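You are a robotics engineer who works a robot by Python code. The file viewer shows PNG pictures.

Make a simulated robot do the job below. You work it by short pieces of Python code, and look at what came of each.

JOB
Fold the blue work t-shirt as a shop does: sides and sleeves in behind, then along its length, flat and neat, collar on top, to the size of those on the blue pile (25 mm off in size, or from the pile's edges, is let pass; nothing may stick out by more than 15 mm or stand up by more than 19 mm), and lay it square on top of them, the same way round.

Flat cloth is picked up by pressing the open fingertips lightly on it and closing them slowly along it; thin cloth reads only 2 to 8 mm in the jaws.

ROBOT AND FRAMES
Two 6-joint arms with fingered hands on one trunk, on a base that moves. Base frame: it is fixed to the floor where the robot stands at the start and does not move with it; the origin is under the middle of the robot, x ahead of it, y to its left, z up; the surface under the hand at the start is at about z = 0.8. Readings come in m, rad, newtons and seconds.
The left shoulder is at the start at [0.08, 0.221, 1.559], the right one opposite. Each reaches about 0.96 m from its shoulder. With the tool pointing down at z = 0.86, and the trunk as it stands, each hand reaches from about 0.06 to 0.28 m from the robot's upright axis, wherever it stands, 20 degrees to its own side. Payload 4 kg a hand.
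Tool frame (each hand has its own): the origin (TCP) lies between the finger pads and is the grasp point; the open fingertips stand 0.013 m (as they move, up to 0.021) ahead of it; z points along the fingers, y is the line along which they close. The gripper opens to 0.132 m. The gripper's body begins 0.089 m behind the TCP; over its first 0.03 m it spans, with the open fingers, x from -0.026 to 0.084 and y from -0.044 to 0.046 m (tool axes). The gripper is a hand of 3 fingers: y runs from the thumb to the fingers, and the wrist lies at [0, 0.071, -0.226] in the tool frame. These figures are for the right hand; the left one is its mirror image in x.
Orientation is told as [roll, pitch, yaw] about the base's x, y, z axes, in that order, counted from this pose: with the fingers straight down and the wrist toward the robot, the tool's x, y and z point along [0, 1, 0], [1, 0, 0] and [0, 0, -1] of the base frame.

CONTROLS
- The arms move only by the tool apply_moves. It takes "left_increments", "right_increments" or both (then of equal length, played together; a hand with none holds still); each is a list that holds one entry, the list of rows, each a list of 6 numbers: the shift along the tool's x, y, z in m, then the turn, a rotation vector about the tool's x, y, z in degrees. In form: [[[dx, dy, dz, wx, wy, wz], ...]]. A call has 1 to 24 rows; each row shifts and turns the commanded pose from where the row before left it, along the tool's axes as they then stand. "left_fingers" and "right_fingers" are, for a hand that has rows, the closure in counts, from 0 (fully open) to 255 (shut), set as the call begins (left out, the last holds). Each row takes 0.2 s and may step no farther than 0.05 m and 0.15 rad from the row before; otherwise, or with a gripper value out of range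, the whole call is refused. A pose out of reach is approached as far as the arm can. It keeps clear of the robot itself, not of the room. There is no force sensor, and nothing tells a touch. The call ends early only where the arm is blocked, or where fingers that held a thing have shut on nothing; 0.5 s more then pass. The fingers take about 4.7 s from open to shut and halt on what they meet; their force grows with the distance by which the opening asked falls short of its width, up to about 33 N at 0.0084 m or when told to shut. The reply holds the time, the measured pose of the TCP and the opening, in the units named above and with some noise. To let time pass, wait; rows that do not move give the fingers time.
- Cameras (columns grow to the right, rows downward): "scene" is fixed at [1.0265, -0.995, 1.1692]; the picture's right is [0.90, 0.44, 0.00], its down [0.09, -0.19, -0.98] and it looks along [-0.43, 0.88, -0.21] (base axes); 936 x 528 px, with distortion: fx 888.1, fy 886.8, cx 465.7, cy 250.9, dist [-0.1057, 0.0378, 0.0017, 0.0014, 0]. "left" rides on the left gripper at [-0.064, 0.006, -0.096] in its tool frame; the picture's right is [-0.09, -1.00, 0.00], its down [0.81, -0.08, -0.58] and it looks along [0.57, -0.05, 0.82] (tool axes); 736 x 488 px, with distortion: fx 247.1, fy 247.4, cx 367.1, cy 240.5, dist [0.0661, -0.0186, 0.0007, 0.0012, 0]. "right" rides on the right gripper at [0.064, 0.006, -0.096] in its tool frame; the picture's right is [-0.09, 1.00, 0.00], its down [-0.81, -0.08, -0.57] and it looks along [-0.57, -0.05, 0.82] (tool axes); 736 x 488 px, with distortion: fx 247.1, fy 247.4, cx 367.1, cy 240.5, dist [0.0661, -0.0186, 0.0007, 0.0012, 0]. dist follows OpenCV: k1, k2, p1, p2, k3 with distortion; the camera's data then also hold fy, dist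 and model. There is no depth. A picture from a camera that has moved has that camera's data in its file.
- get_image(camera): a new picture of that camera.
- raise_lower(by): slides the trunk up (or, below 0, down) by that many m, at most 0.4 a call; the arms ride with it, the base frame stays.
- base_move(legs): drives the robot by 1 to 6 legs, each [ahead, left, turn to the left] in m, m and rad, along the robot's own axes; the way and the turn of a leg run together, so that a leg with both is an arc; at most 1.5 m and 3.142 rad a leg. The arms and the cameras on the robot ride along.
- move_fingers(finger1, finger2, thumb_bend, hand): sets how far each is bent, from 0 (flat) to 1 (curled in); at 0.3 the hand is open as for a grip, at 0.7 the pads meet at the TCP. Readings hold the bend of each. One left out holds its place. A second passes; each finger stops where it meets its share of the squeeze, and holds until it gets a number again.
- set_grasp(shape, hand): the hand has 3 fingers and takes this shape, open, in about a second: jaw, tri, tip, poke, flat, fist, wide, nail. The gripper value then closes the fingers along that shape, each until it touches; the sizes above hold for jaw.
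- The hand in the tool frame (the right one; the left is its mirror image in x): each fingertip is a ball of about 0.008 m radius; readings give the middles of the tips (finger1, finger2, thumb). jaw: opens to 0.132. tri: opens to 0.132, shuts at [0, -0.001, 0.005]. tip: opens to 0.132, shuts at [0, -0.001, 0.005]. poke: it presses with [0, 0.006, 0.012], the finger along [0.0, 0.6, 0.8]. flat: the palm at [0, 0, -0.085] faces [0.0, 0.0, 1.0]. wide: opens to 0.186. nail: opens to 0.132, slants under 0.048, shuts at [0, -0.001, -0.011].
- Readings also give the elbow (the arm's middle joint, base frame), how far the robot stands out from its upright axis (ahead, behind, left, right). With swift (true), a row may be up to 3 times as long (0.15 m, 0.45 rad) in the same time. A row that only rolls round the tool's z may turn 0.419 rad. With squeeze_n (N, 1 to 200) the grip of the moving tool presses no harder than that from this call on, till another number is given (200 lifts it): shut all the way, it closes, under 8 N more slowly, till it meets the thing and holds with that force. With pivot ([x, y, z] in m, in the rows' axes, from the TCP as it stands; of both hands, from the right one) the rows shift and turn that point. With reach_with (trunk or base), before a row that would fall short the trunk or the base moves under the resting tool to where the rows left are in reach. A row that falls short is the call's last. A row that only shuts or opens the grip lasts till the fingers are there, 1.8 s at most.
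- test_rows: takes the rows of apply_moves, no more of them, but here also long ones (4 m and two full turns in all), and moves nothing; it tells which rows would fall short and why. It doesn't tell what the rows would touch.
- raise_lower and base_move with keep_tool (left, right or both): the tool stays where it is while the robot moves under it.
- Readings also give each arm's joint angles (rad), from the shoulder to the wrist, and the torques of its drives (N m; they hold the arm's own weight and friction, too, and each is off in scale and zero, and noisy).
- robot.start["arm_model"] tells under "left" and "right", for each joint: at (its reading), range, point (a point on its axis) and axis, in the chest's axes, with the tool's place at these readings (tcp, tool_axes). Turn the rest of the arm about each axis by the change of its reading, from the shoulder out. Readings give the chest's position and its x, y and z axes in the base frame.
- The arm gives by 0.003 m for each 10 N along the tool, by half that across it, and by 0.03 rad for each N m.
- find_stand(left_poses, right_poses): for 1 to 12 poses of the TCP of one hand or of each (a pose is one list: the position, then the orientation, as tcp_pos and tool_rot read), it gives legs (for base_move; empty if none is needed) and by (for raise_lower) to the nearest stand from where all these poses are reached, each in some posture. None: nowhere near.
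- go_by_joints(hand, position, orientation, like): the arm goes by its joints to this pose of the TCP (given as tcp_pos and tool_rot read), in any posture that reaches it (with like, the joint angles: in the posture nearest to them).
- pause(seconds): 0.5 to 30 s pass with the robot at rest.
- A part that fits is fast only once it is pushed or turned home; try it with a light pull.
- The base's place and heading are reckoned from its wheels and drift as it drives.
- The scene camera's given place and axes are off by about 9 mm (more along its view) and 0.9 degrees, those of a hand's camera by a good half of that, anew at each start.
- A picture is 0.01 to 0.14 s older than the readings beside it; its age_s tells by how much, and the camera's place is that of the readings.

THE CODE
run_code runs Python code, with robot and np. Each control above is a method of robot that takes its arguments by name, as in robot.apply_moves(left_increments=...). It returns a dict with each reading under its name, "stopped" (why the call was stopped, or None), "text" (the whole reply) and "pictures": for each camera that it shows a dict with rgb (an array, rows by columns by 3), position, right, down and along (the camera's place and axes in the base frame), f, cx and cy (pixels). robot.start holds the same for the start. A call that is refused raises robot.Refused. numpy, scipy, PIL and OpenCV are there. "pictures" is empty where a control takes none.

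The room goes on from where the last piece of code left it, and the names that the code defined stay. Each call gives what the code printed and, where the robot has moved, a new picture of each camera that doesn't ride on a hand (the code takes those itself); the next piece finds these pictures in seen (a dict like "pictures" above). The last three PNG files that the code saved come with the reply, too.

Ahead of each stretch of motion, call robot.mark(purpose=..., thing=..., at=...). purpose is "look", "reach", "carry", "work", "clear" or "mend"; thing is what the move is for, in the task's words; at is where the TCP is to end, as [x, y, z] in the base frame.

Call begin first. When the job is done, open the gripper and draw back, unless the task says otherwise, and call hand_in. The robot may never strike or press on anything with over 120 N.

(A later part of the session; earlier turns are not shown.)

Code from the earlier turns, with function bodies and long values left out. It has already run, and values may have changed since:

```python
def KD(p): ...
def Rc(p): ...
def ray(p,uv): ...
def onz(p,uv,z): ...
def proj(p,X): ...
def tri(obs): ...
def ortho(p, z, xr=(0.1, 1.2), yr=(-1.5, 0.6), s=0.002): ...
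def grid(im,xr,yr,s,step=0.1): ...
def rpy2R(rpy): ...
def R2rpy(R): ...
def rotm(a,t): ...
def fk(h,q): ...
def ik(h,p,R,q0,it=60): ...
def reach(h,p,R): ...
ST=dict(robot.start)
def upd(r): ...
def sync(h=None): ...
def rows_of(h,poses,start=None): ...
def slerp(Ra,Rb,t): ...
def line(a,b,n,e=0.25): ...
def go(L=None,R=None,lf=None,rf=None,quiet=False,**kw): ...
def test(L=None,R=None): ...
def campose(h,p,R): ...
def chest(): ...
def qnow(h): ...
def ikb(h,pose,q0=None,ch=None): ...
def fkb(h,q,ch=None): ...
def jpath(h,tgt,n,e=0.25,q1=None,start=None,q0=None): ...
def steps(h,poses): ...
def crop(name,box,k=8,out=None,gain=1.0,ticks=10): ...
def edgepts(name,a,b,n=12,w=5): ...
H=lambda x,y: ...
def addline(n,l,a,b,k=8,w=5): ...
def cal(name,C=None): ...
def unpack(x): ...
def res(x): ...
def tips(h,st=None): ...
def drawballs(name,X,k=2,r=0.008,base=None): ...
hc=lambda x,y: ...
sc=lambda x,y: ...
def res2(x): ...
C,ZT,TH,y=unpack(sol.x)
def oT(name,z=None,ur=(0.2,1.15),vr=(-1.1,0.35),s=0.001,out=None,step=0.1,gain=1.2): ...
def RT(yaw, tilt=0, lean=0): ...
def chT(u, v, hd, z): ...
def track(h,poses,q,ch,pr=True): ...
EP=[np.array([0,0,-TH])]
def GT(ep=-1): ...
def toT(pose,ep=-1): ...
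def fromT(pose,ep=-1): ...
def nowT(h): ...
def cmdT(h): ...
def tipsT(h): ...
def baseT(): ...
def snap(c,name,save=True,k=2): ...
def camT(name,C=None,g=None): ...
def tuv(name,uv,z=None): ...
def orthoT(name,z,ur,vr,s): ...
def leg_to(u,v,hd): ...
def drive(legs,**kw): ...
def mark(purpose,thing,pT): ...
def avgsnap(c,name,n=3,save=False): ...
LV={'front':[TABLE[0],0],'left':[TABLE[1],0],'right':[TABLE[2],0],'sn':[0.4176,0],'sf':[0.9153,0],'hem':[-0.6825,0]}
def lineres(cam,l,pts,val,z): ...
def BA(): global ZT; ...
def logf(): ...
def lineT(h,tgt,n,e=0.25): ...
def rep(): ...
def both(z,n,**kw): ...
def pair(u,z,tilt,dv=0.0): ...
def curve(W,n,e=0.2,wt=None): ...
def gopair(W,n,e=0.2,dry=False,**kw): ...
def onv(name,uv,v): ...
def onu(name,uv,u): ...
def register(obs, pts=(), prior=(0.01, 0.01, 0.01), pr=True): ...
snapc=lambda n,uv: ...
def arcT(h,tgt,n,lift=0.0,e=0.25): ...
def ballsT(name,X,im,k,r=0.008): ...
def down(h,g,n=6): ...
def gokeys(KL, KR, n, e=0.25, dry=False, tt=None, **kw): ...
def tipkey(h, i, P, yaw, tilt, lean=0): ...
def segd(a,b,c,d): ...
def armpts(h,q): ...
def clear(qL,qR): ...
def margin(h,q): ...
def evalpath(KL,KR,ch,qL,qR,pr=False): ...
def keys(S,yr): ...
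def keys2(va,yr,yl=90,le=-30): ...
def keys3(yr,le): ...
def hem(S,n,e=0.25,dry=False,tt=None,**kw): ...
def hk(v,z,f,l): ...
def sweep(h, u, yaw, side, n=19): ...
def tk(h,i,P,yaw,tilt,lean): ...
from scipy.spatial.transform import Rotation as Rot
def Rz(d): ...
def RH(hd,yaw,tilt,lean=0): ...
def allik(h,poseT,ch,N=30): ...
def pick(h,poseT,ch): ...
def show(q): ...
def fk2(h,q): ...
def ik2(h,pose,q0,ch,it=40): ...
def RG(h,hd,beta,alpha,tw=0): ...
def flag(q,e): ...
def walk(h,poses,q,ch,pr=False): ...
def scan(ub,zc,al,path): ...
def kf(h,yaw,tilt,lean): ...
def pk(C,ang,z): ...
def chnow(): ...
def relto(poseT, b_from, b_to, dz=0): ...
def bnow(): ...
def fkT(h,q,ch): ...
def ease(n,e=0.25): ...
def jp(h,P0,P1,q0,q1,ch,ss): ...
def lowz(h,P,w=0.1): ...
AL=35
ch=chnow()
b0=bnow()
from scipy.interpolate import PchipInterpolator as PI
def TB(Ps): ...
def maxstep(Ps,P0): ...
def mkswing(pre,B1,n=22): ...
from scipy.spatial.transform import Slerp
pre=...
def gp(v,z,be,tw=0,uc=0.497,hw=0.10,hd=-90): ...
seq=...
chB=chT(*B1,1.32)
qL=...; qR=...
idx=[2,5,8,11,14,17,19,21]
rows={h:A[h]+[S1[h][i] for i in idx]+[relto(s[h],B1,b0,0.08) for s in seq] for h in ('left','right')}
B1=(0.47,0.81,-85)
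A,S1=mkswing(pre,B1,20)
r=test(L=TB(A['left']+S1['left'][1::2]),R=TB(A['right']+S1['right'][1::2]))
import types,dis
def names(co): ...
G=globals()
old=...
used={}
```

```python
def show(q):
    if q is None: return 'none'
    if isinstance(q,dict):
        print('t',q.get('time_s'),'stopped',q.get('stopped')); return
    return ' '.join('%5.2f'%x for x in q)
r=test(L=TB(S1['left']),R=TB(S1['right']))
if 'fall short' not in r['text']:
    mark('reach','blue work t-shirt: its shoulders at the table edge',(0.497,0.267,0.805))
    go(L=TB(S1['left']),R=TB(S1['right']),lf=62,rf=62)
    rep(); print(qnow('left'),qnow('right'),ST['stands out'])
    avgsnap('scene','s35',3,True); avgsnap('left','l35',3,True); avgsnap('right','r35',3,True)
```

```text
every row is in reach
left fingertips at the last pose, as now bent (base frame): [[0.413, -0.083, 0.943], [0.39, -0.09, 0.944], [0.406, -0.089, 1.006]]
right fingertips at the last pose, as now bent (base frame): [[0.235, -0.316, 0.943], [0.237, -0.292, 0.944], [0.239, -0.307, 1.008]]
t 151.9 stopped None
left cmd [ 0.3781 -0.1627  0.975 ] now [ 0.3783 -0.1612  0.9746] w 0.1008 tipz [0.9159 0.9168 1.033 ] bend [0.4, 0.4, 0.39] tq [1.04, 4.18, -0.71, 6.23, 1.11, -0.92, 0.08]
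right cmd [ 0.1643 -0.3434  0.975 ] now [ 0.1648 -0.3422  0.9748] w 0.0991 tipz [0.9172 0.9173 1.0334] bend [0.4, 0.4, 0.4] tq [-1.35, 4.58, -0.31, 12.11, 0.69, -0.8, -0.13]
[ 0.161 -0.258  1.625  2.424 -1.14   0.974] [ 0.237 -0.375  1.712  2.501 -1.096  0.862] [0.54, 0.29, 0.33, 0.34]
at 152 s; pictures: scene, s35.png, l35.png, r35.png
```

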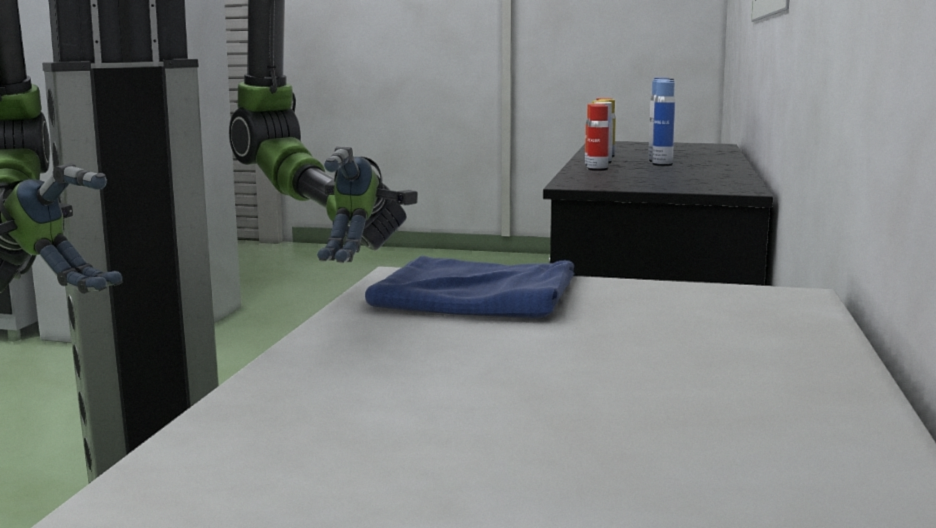

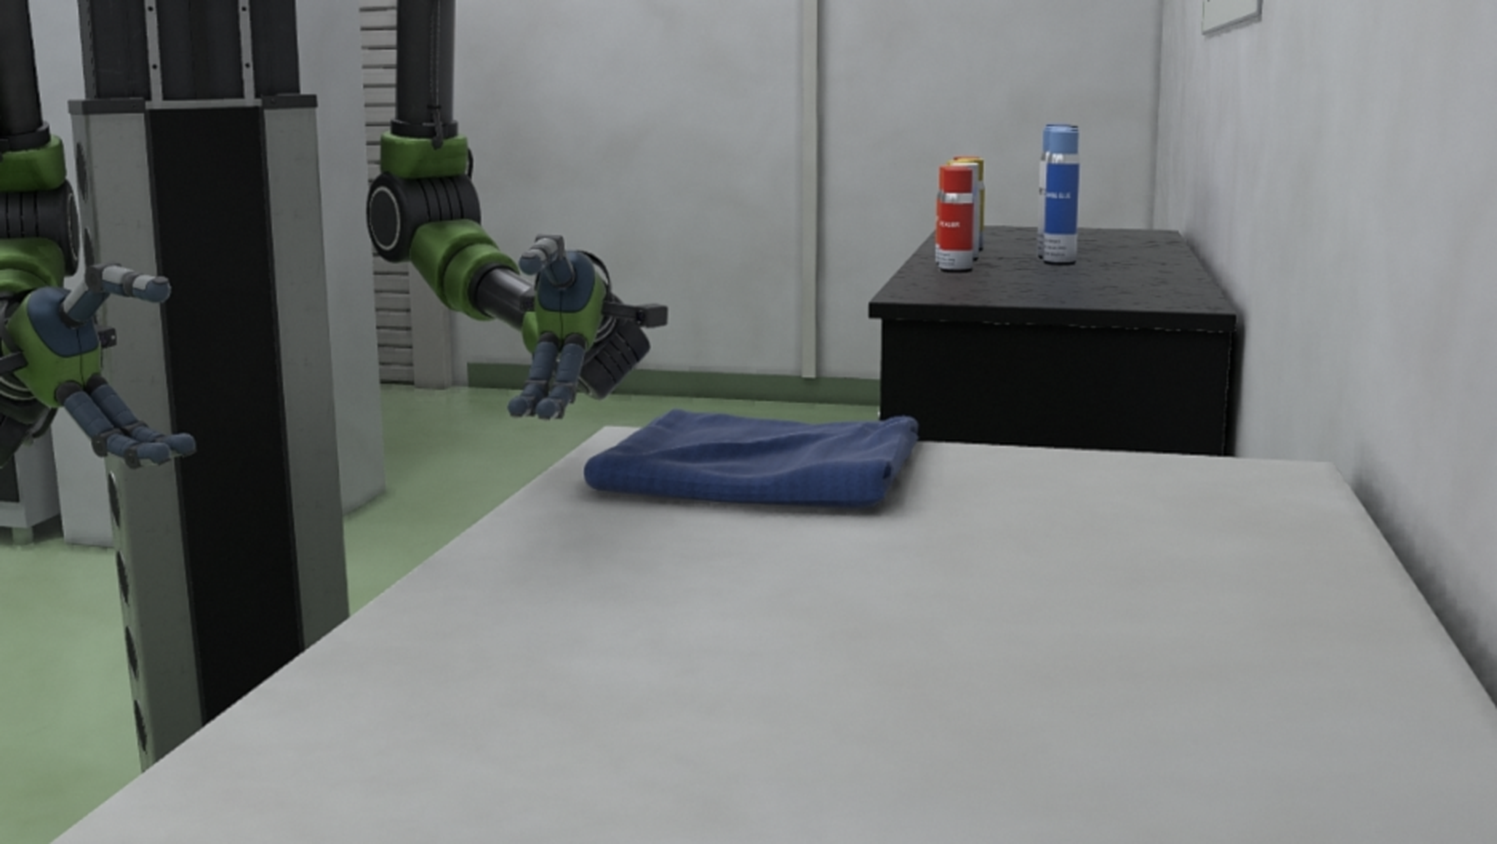

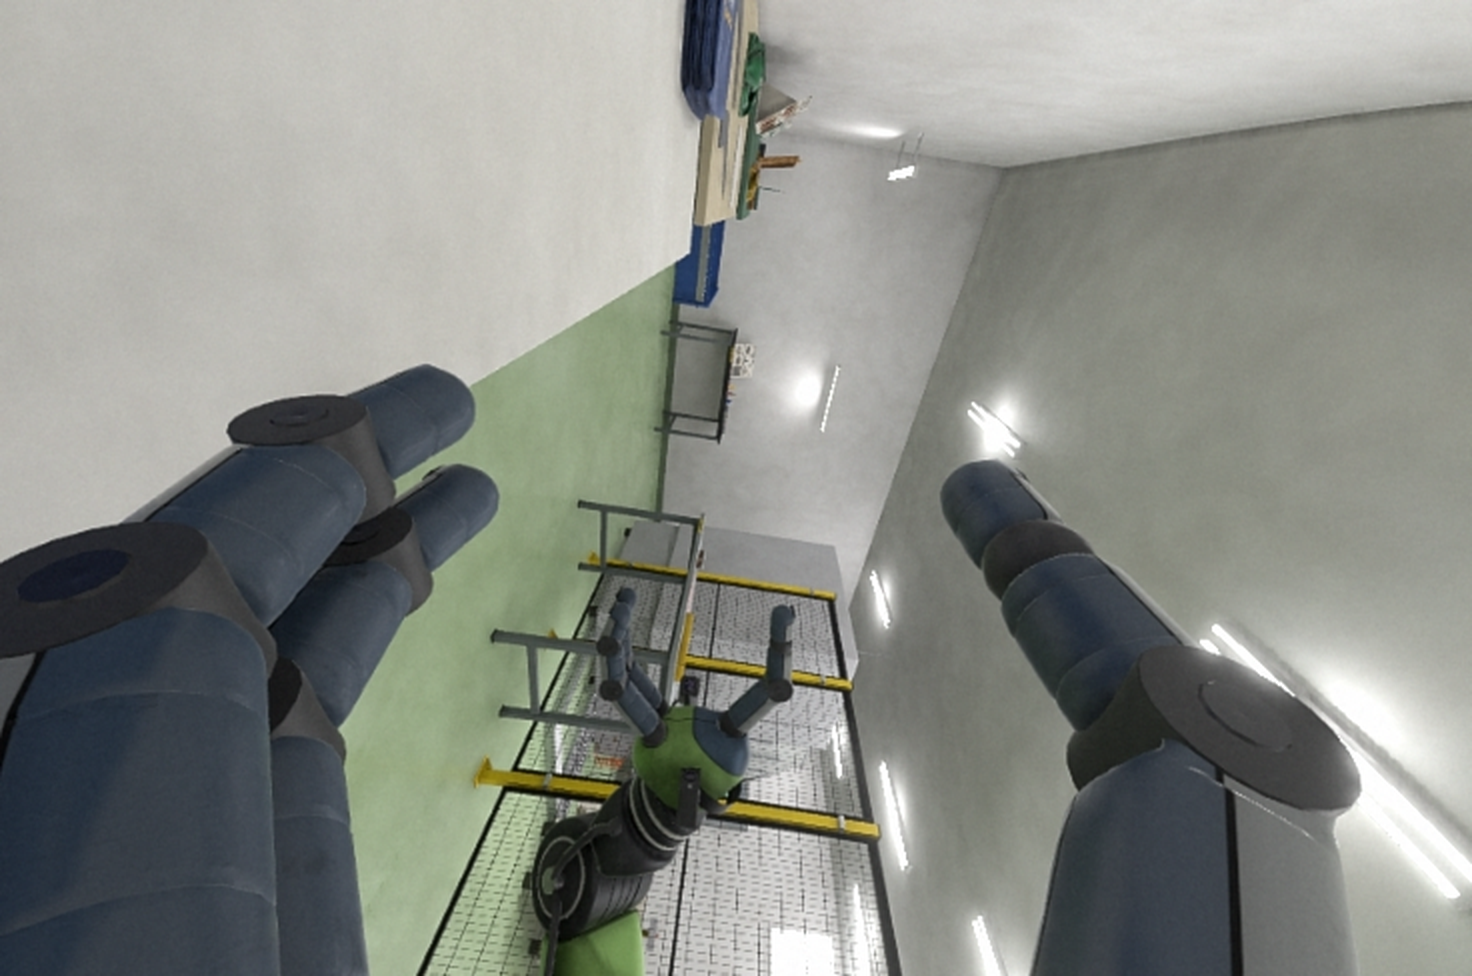

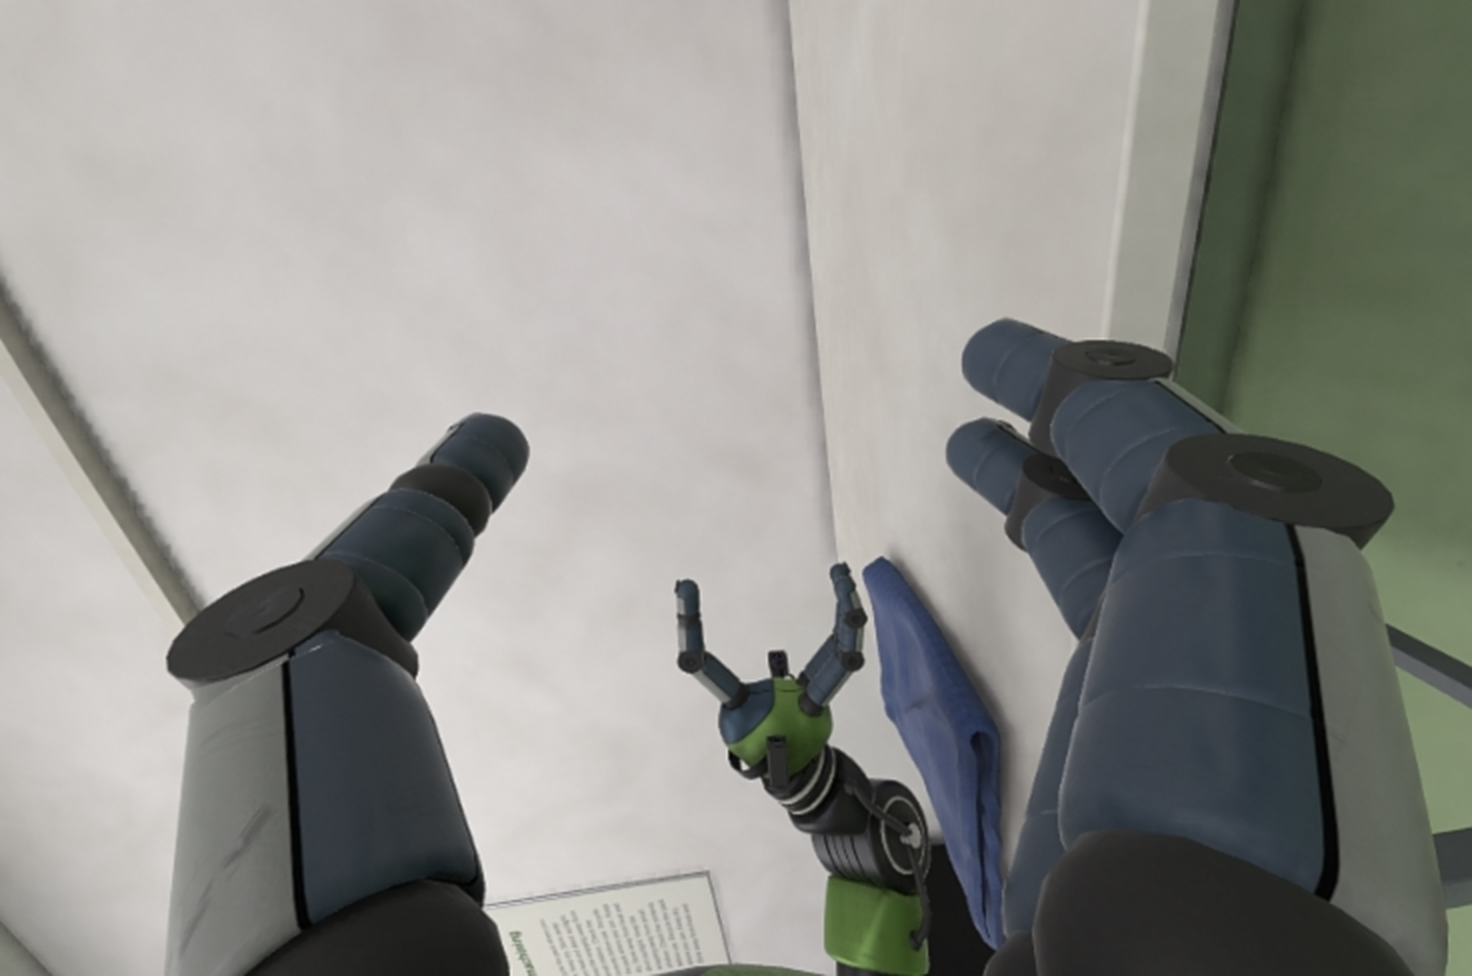

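```python
def leg2(a,b):
    th=np.radians(b[2]-a[2]); d=Rz(-a[2])[:2,:2]@(np.array(b[:2])-np.array(a[:2]))
    if abs(th)<1e-6: return [float(d[0]),float(d[1]),0.0]
    M=np.array([[np.sin(th),-(1-np.cos(th))],[1-np.cos(th),np.sin(th)]])/th
    x=np.linalg.solve(M,d); return [float(x[0]),float(x[1]),float(th)]
via=(0.07,0.56,-64)
print(leg2(bnow(),via),leg_to(*via),leg2(via,B1))
print('wrist bottom',onv('s35',(375,249),0.07))
ok=np.allclose(leg2(bnow(),via),leg_to(*via),atol=0.01) and onv('s35',(375,249),0.07)[2]>0.845
print(ok)
if ok:
    mark('reach','blue work t-shirt: its shoulders at the table edge',(0.497,0.267,0.805))
    drive([leg2(bnow(),via),leg2(via,B1)])
    print(bnow(),ST['stopped']); rep()
    avgsnap('scene','s36',3,True); avgsnap('left','l36',3,True); avgsnap('right','r36',3,True)
```

```text
[-0.2731395508974523, 0.37732823379459957, -0.33516753545242256] [-0.27313955089745245, 0.3773282337945996, -0.3351675354524226] [-0.13476532524431328, 0.454803194413765, -0.3665191429188092]
wrist bottom [0.3518 0.07   0.8723]
True
t 157.0 stopped None
baseT [ 0.4649  0.8272 -1.4728]
(np.float64(0.46487931190014625), np.float64(0.8272457201891233), np.float64(-84.38769843231468)) None
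left cmd [0.6291 0.3128 0.975 ] now [0.6291 0.3128 0.975 ] w 0.1008 tipz [0.9163 0.9172 1.0335] bend [0.4, 0.4, 0.39] tq [-0.18, 3.78, -0.97, 6.91, 1.04, -0.84, 0.15]
right cmd [0.3502 0.3126 0.9759] now [0.3502 0.3126 0.9759] w 0.0991 tipz [0.9183 0.9184 1.0345] bend [0.4, 0.4, 0.4] tq [0.45, 5.99, -0.78, 11.0, 0.58, -0.65, -0.04]
at 157 s; pictures: scene, s36.png, l36.png, r36.png
```

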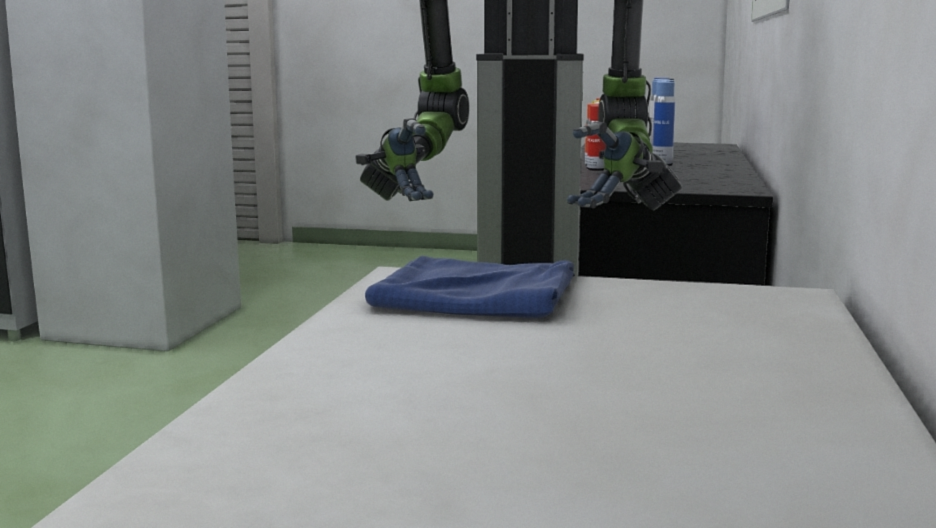

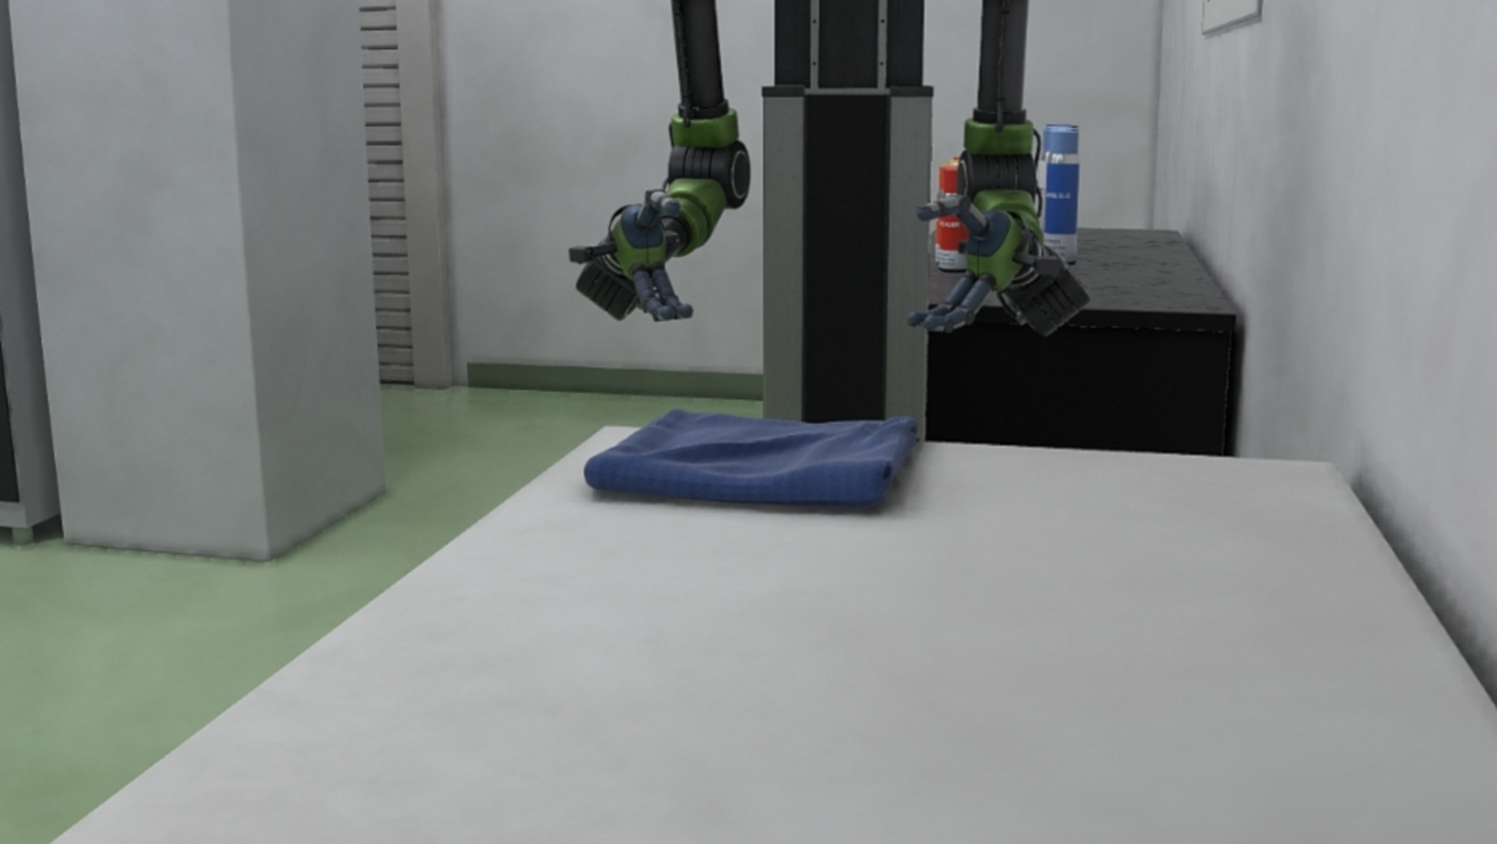

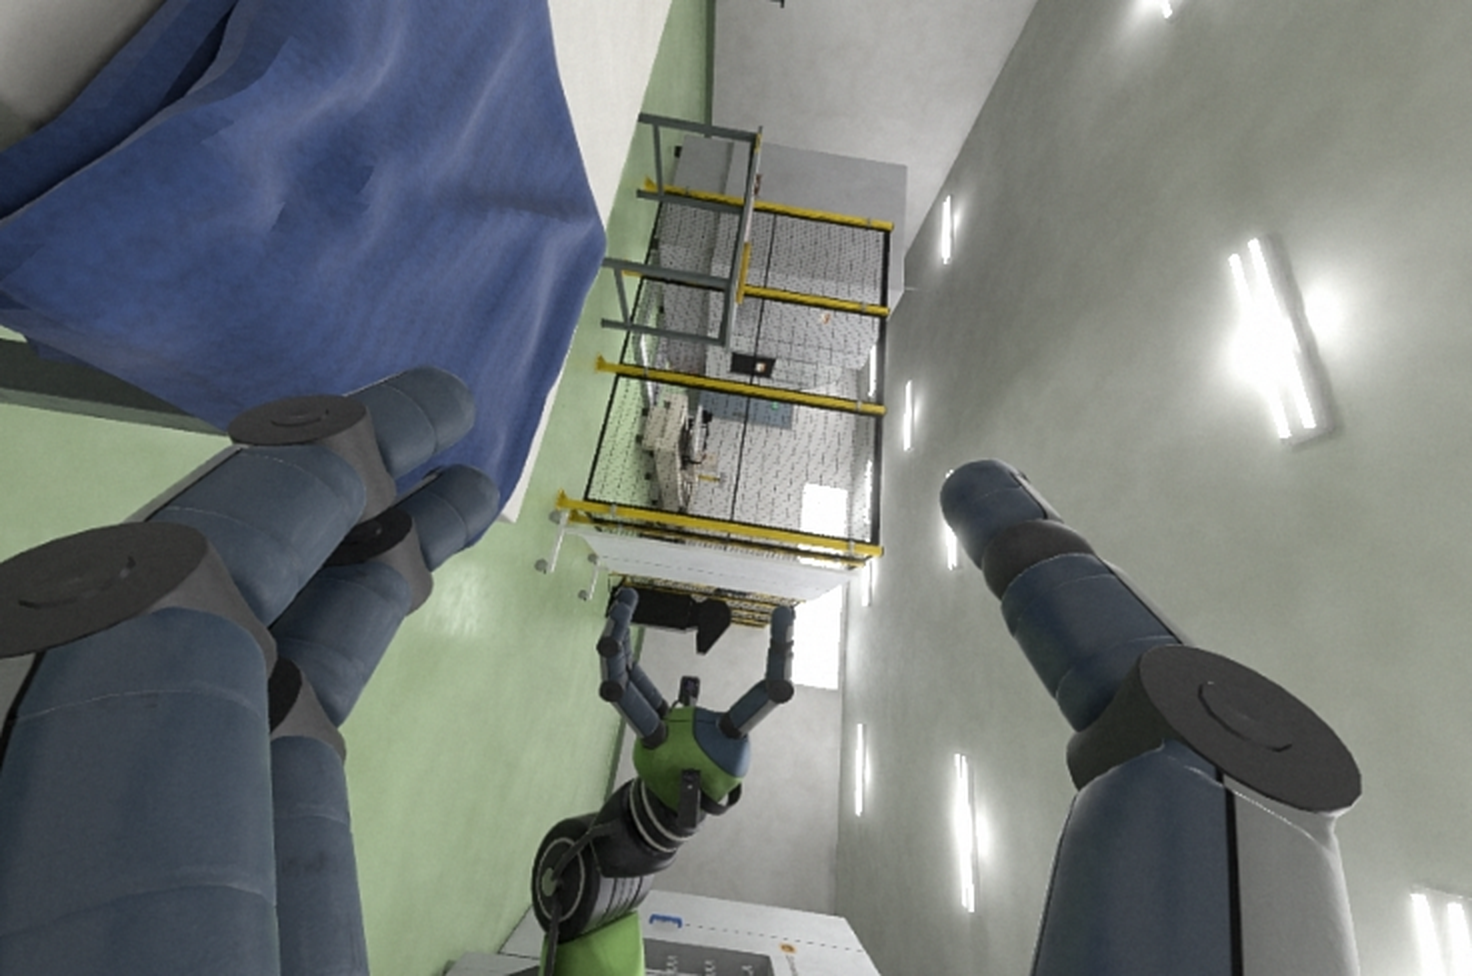

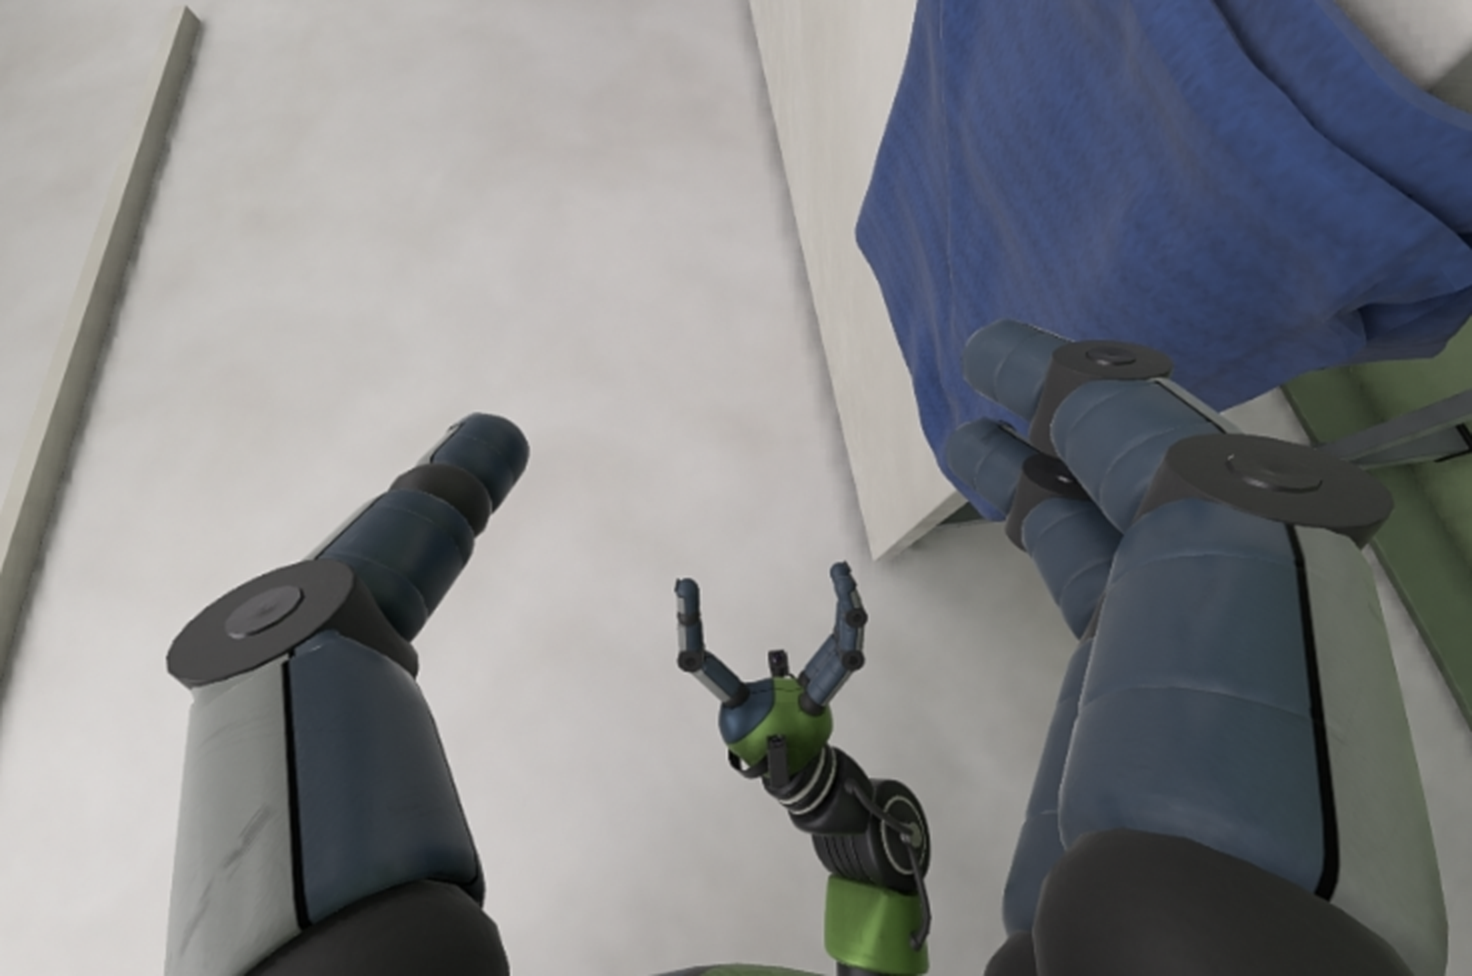

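```python
print('front edge',tuv('l36',[H(670,3),H(640,120),H(580,310),H(516,521)],ZT))
print('far edge',tuv('r36',[H(750,3),H(810,280),H(874,561)],ZT))
print('left edge',tuv('r36',[H(874,561),H(950,496),H(1425,92),H(1470,50)],ZT),tuv('l36',[H(2,100),H(40,128)],ZT))
print(LV, EP[-3:])
crop('l36',(0,0,330,290),4,out='c1.png',gain=1.6)
crop('r36',(410,0,736,300),4,out='c2.png',gain=1.6)
```

```text
front edge [[ 0.2861 -0.5166  0.8029]
 [ 0.278  -0.2937  0.8029]
 [ 0.2953  0.018   0.8029]
 [ 0.2958  0.2472  0.8029]]
far edge [[ 1.0162 -1.0662  0.8029]
 [ 1.0265 -0.2898  0.8029]
 [ 1.0367  0.2478  0.8029]]
left edge [[1.0367 0.2478 0.8029]
 [0.6801 0.2521 0.8029]
 [0.3456 0.2559 0.8029]
 [0.3357 0.2559 0.8029]] [[0.6367 0.248  0.8029]
 [0.629  0.2469 0.8029]]
{'front': [np.float64(0.3009659398705186), np.float64(-0.00018784648947420173)], 'left': [np.float64(0.23817696711063502), np.float64(-0.0001871747038636946)], 'right': [np.float64(-1.446043397011068), np.float64(-0.0001889992008266353)], 'sn': [np.float64(0.4176601793463521), np.float64(0.0023376023525388603)], 'sf': [np.float64(0.9144913175953054), np.float64(-0.00011570112292971951)], 'hem': [np.float64(-0.6800441746176129), np.float64(0.0019255672172641663)]} [array([-0.0028,  0.0012, -0.2139]), array([ 0.0027,  0.0061, -0.2158]), array([ 0.0027,  0.0061, -0.2158])]
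at 157 s; pictures: c1.png, c2.png
```

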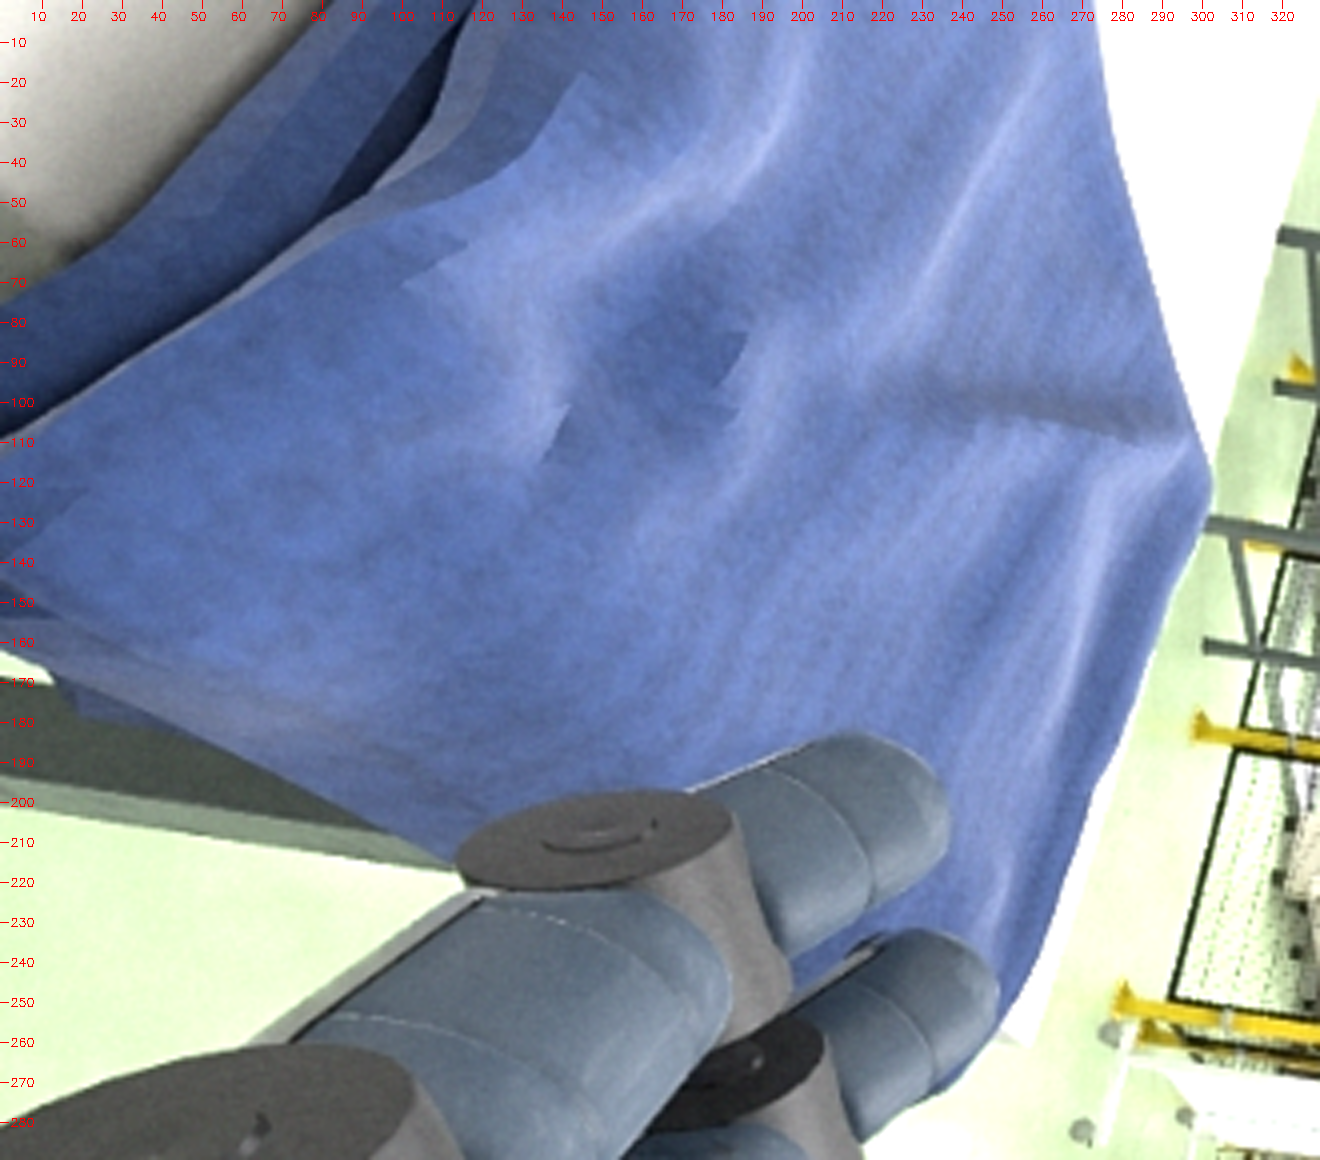

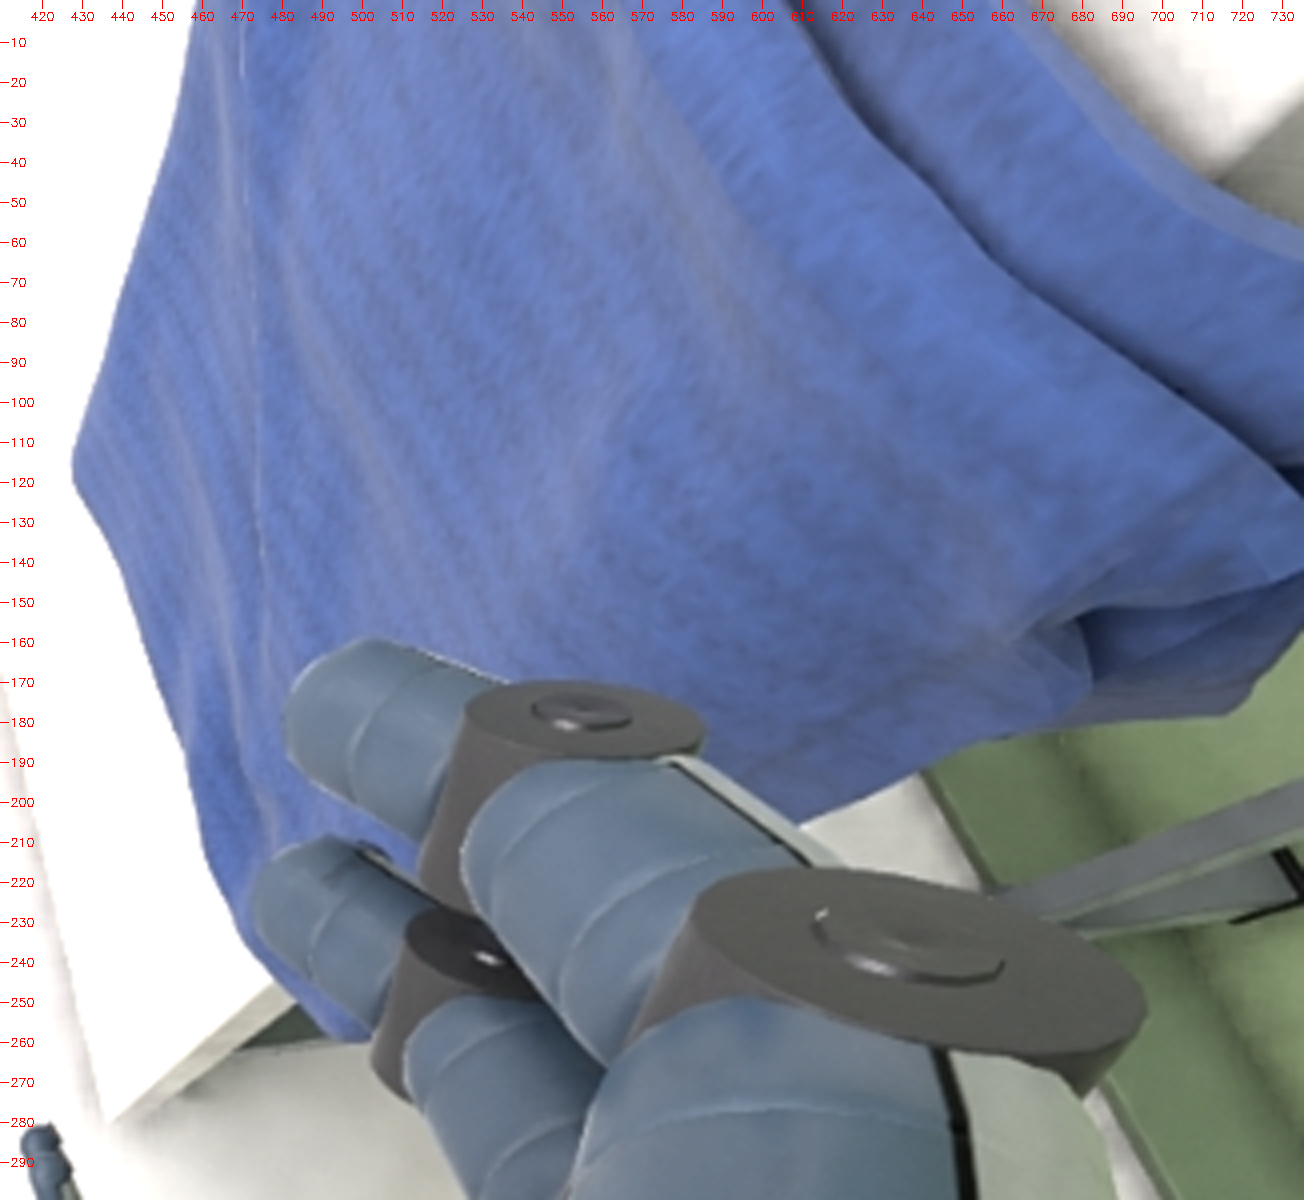

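```python
def curve2(h,keys,n,e=0.25):
    # keys: list of table-frame poses, first = current command
    P=np.array([k[0] for k in keys]); Rs=Rot.from_matrix([k[1] for k in keys])
    d=np.linalg.norm(np.diff(P,axis=0),axis=1)+0.1*np.array([(Rs[i].inv()*Rs[i+1]).magnitude() for i in range(len(keys)-1)])+1e-6
    return P,Rs,np.r_[0,np.cumsum(d)]
def plan2(K,n,e=0.25,ss=None):
    # K: list of dicts {'left':pose,'right':pose}; both hands share the timing
    cur={h:cmdT(h) for h in ('left','right')}; K=[cur]+list(K); C={h:curve2(h,[k[h] for k in K],n) for h in cur}
    t=(C['left'][2]+C['right'][2]); t=t/t[-1]; ss=ease(n,e) if ss is None else ss; out={}
    for h in cur:
        f=PI(t,C[h][0]); sl=Slerp(t,C[h][1]); out[h]=[(f(min(s,1)),sl(min(s,1)).as_matrix()) for s in ss]
    return out
def run2(pl,dry=False,prq=False,**kw):
    print('steps',[tuple(round(float(x),3) for x in maxstep(pl[h],cmdT(h))) for h in ('left','right')])
    if prq:
        c=chnow(); qL,qR=qnow('left'),qnow('right')
        for a,b in zip(pl['left'],pl['right']):
            qL,eL=ik2('left',a,qL,c); qR,eR=ik2('right',b,qR,c); print(a[0].round(3),flag(qL,eL),'|',b[0].round(3),flag(qR,eR))
    r=test(L=TB(pl['left']),R=TB(pl['right']))
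    if dry or 'fall short' in r['text']: return False
    go(L=TB(pl['left']),R=TB(pl['right']),**kw); return ST['stopped'] is None
mark('reach','blue work t-shirt: its shoulders at the table edge',(0.492,0.272,0.805))
upd(robot.raise_lower(by=-0.07)); sync(); print(ST['chest position'])
UC=0.492
pl=plan2([gp(0.338,0.875,87,uc=UC,hw=0.146),gp(0.348,0.83,89,uc=UC,hw=0.148),gp(0.342,0.795,90,uc=UC,hw=0.145)],8)
if run2(pl):
    rep(); print(qnow('left'),qnow('right'))
    avgsnap('scene','s37',3,True); avgsnap('left','l37',3,True); avgsnap('right','r37',3,True)
```

```text
[0.2741, 0.8944, 1.3297]
steps [(0.019, 0.015), (0.019, 0.015)]
every row is in reach
left fingertips at the last pose, as now bent (base frame): [[0.557, 0.454, 0.736], [0.534, 0.462, 0.736], [0.546, 0.46, 0.853]]
right fingertips at the last pose, as now bent (base frame): [[0.26, 0.389, 0.737], [0.276, 0.407, 0.736], [0.267, 0.399, 0.853]]
t 160.5 stopped None
left cmd [0.637 0.342 0.795] now [0.6374 0.3415 0.7948] w 0.1008 tipz [0.7368 0.7366 0.8537] bend [0.4, 0.4, 0.39] tq [-0.09, 4.64, -1.24, 5.62, 0.87, -0.78, 0.15]
right cmd [0.347 0.342 0.795] now [0.3472 0.3417 0.7946] w 0.0991 tipz [0.7376 0.7366 0.8537] bend [0.4, 0.4, 0.4] tq [-0.44, 6.62, -1.07, 8.01, 0.36, -0.94, -0.17]
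[ 0.222 -0.126  1.082  2.482 -1.564  0.714] [ 0.255 -0.255  1.194  2.58  -1.503  0.6  ]
at 161 s; pictures: scene, s37.png, l37.png, r37.png
```

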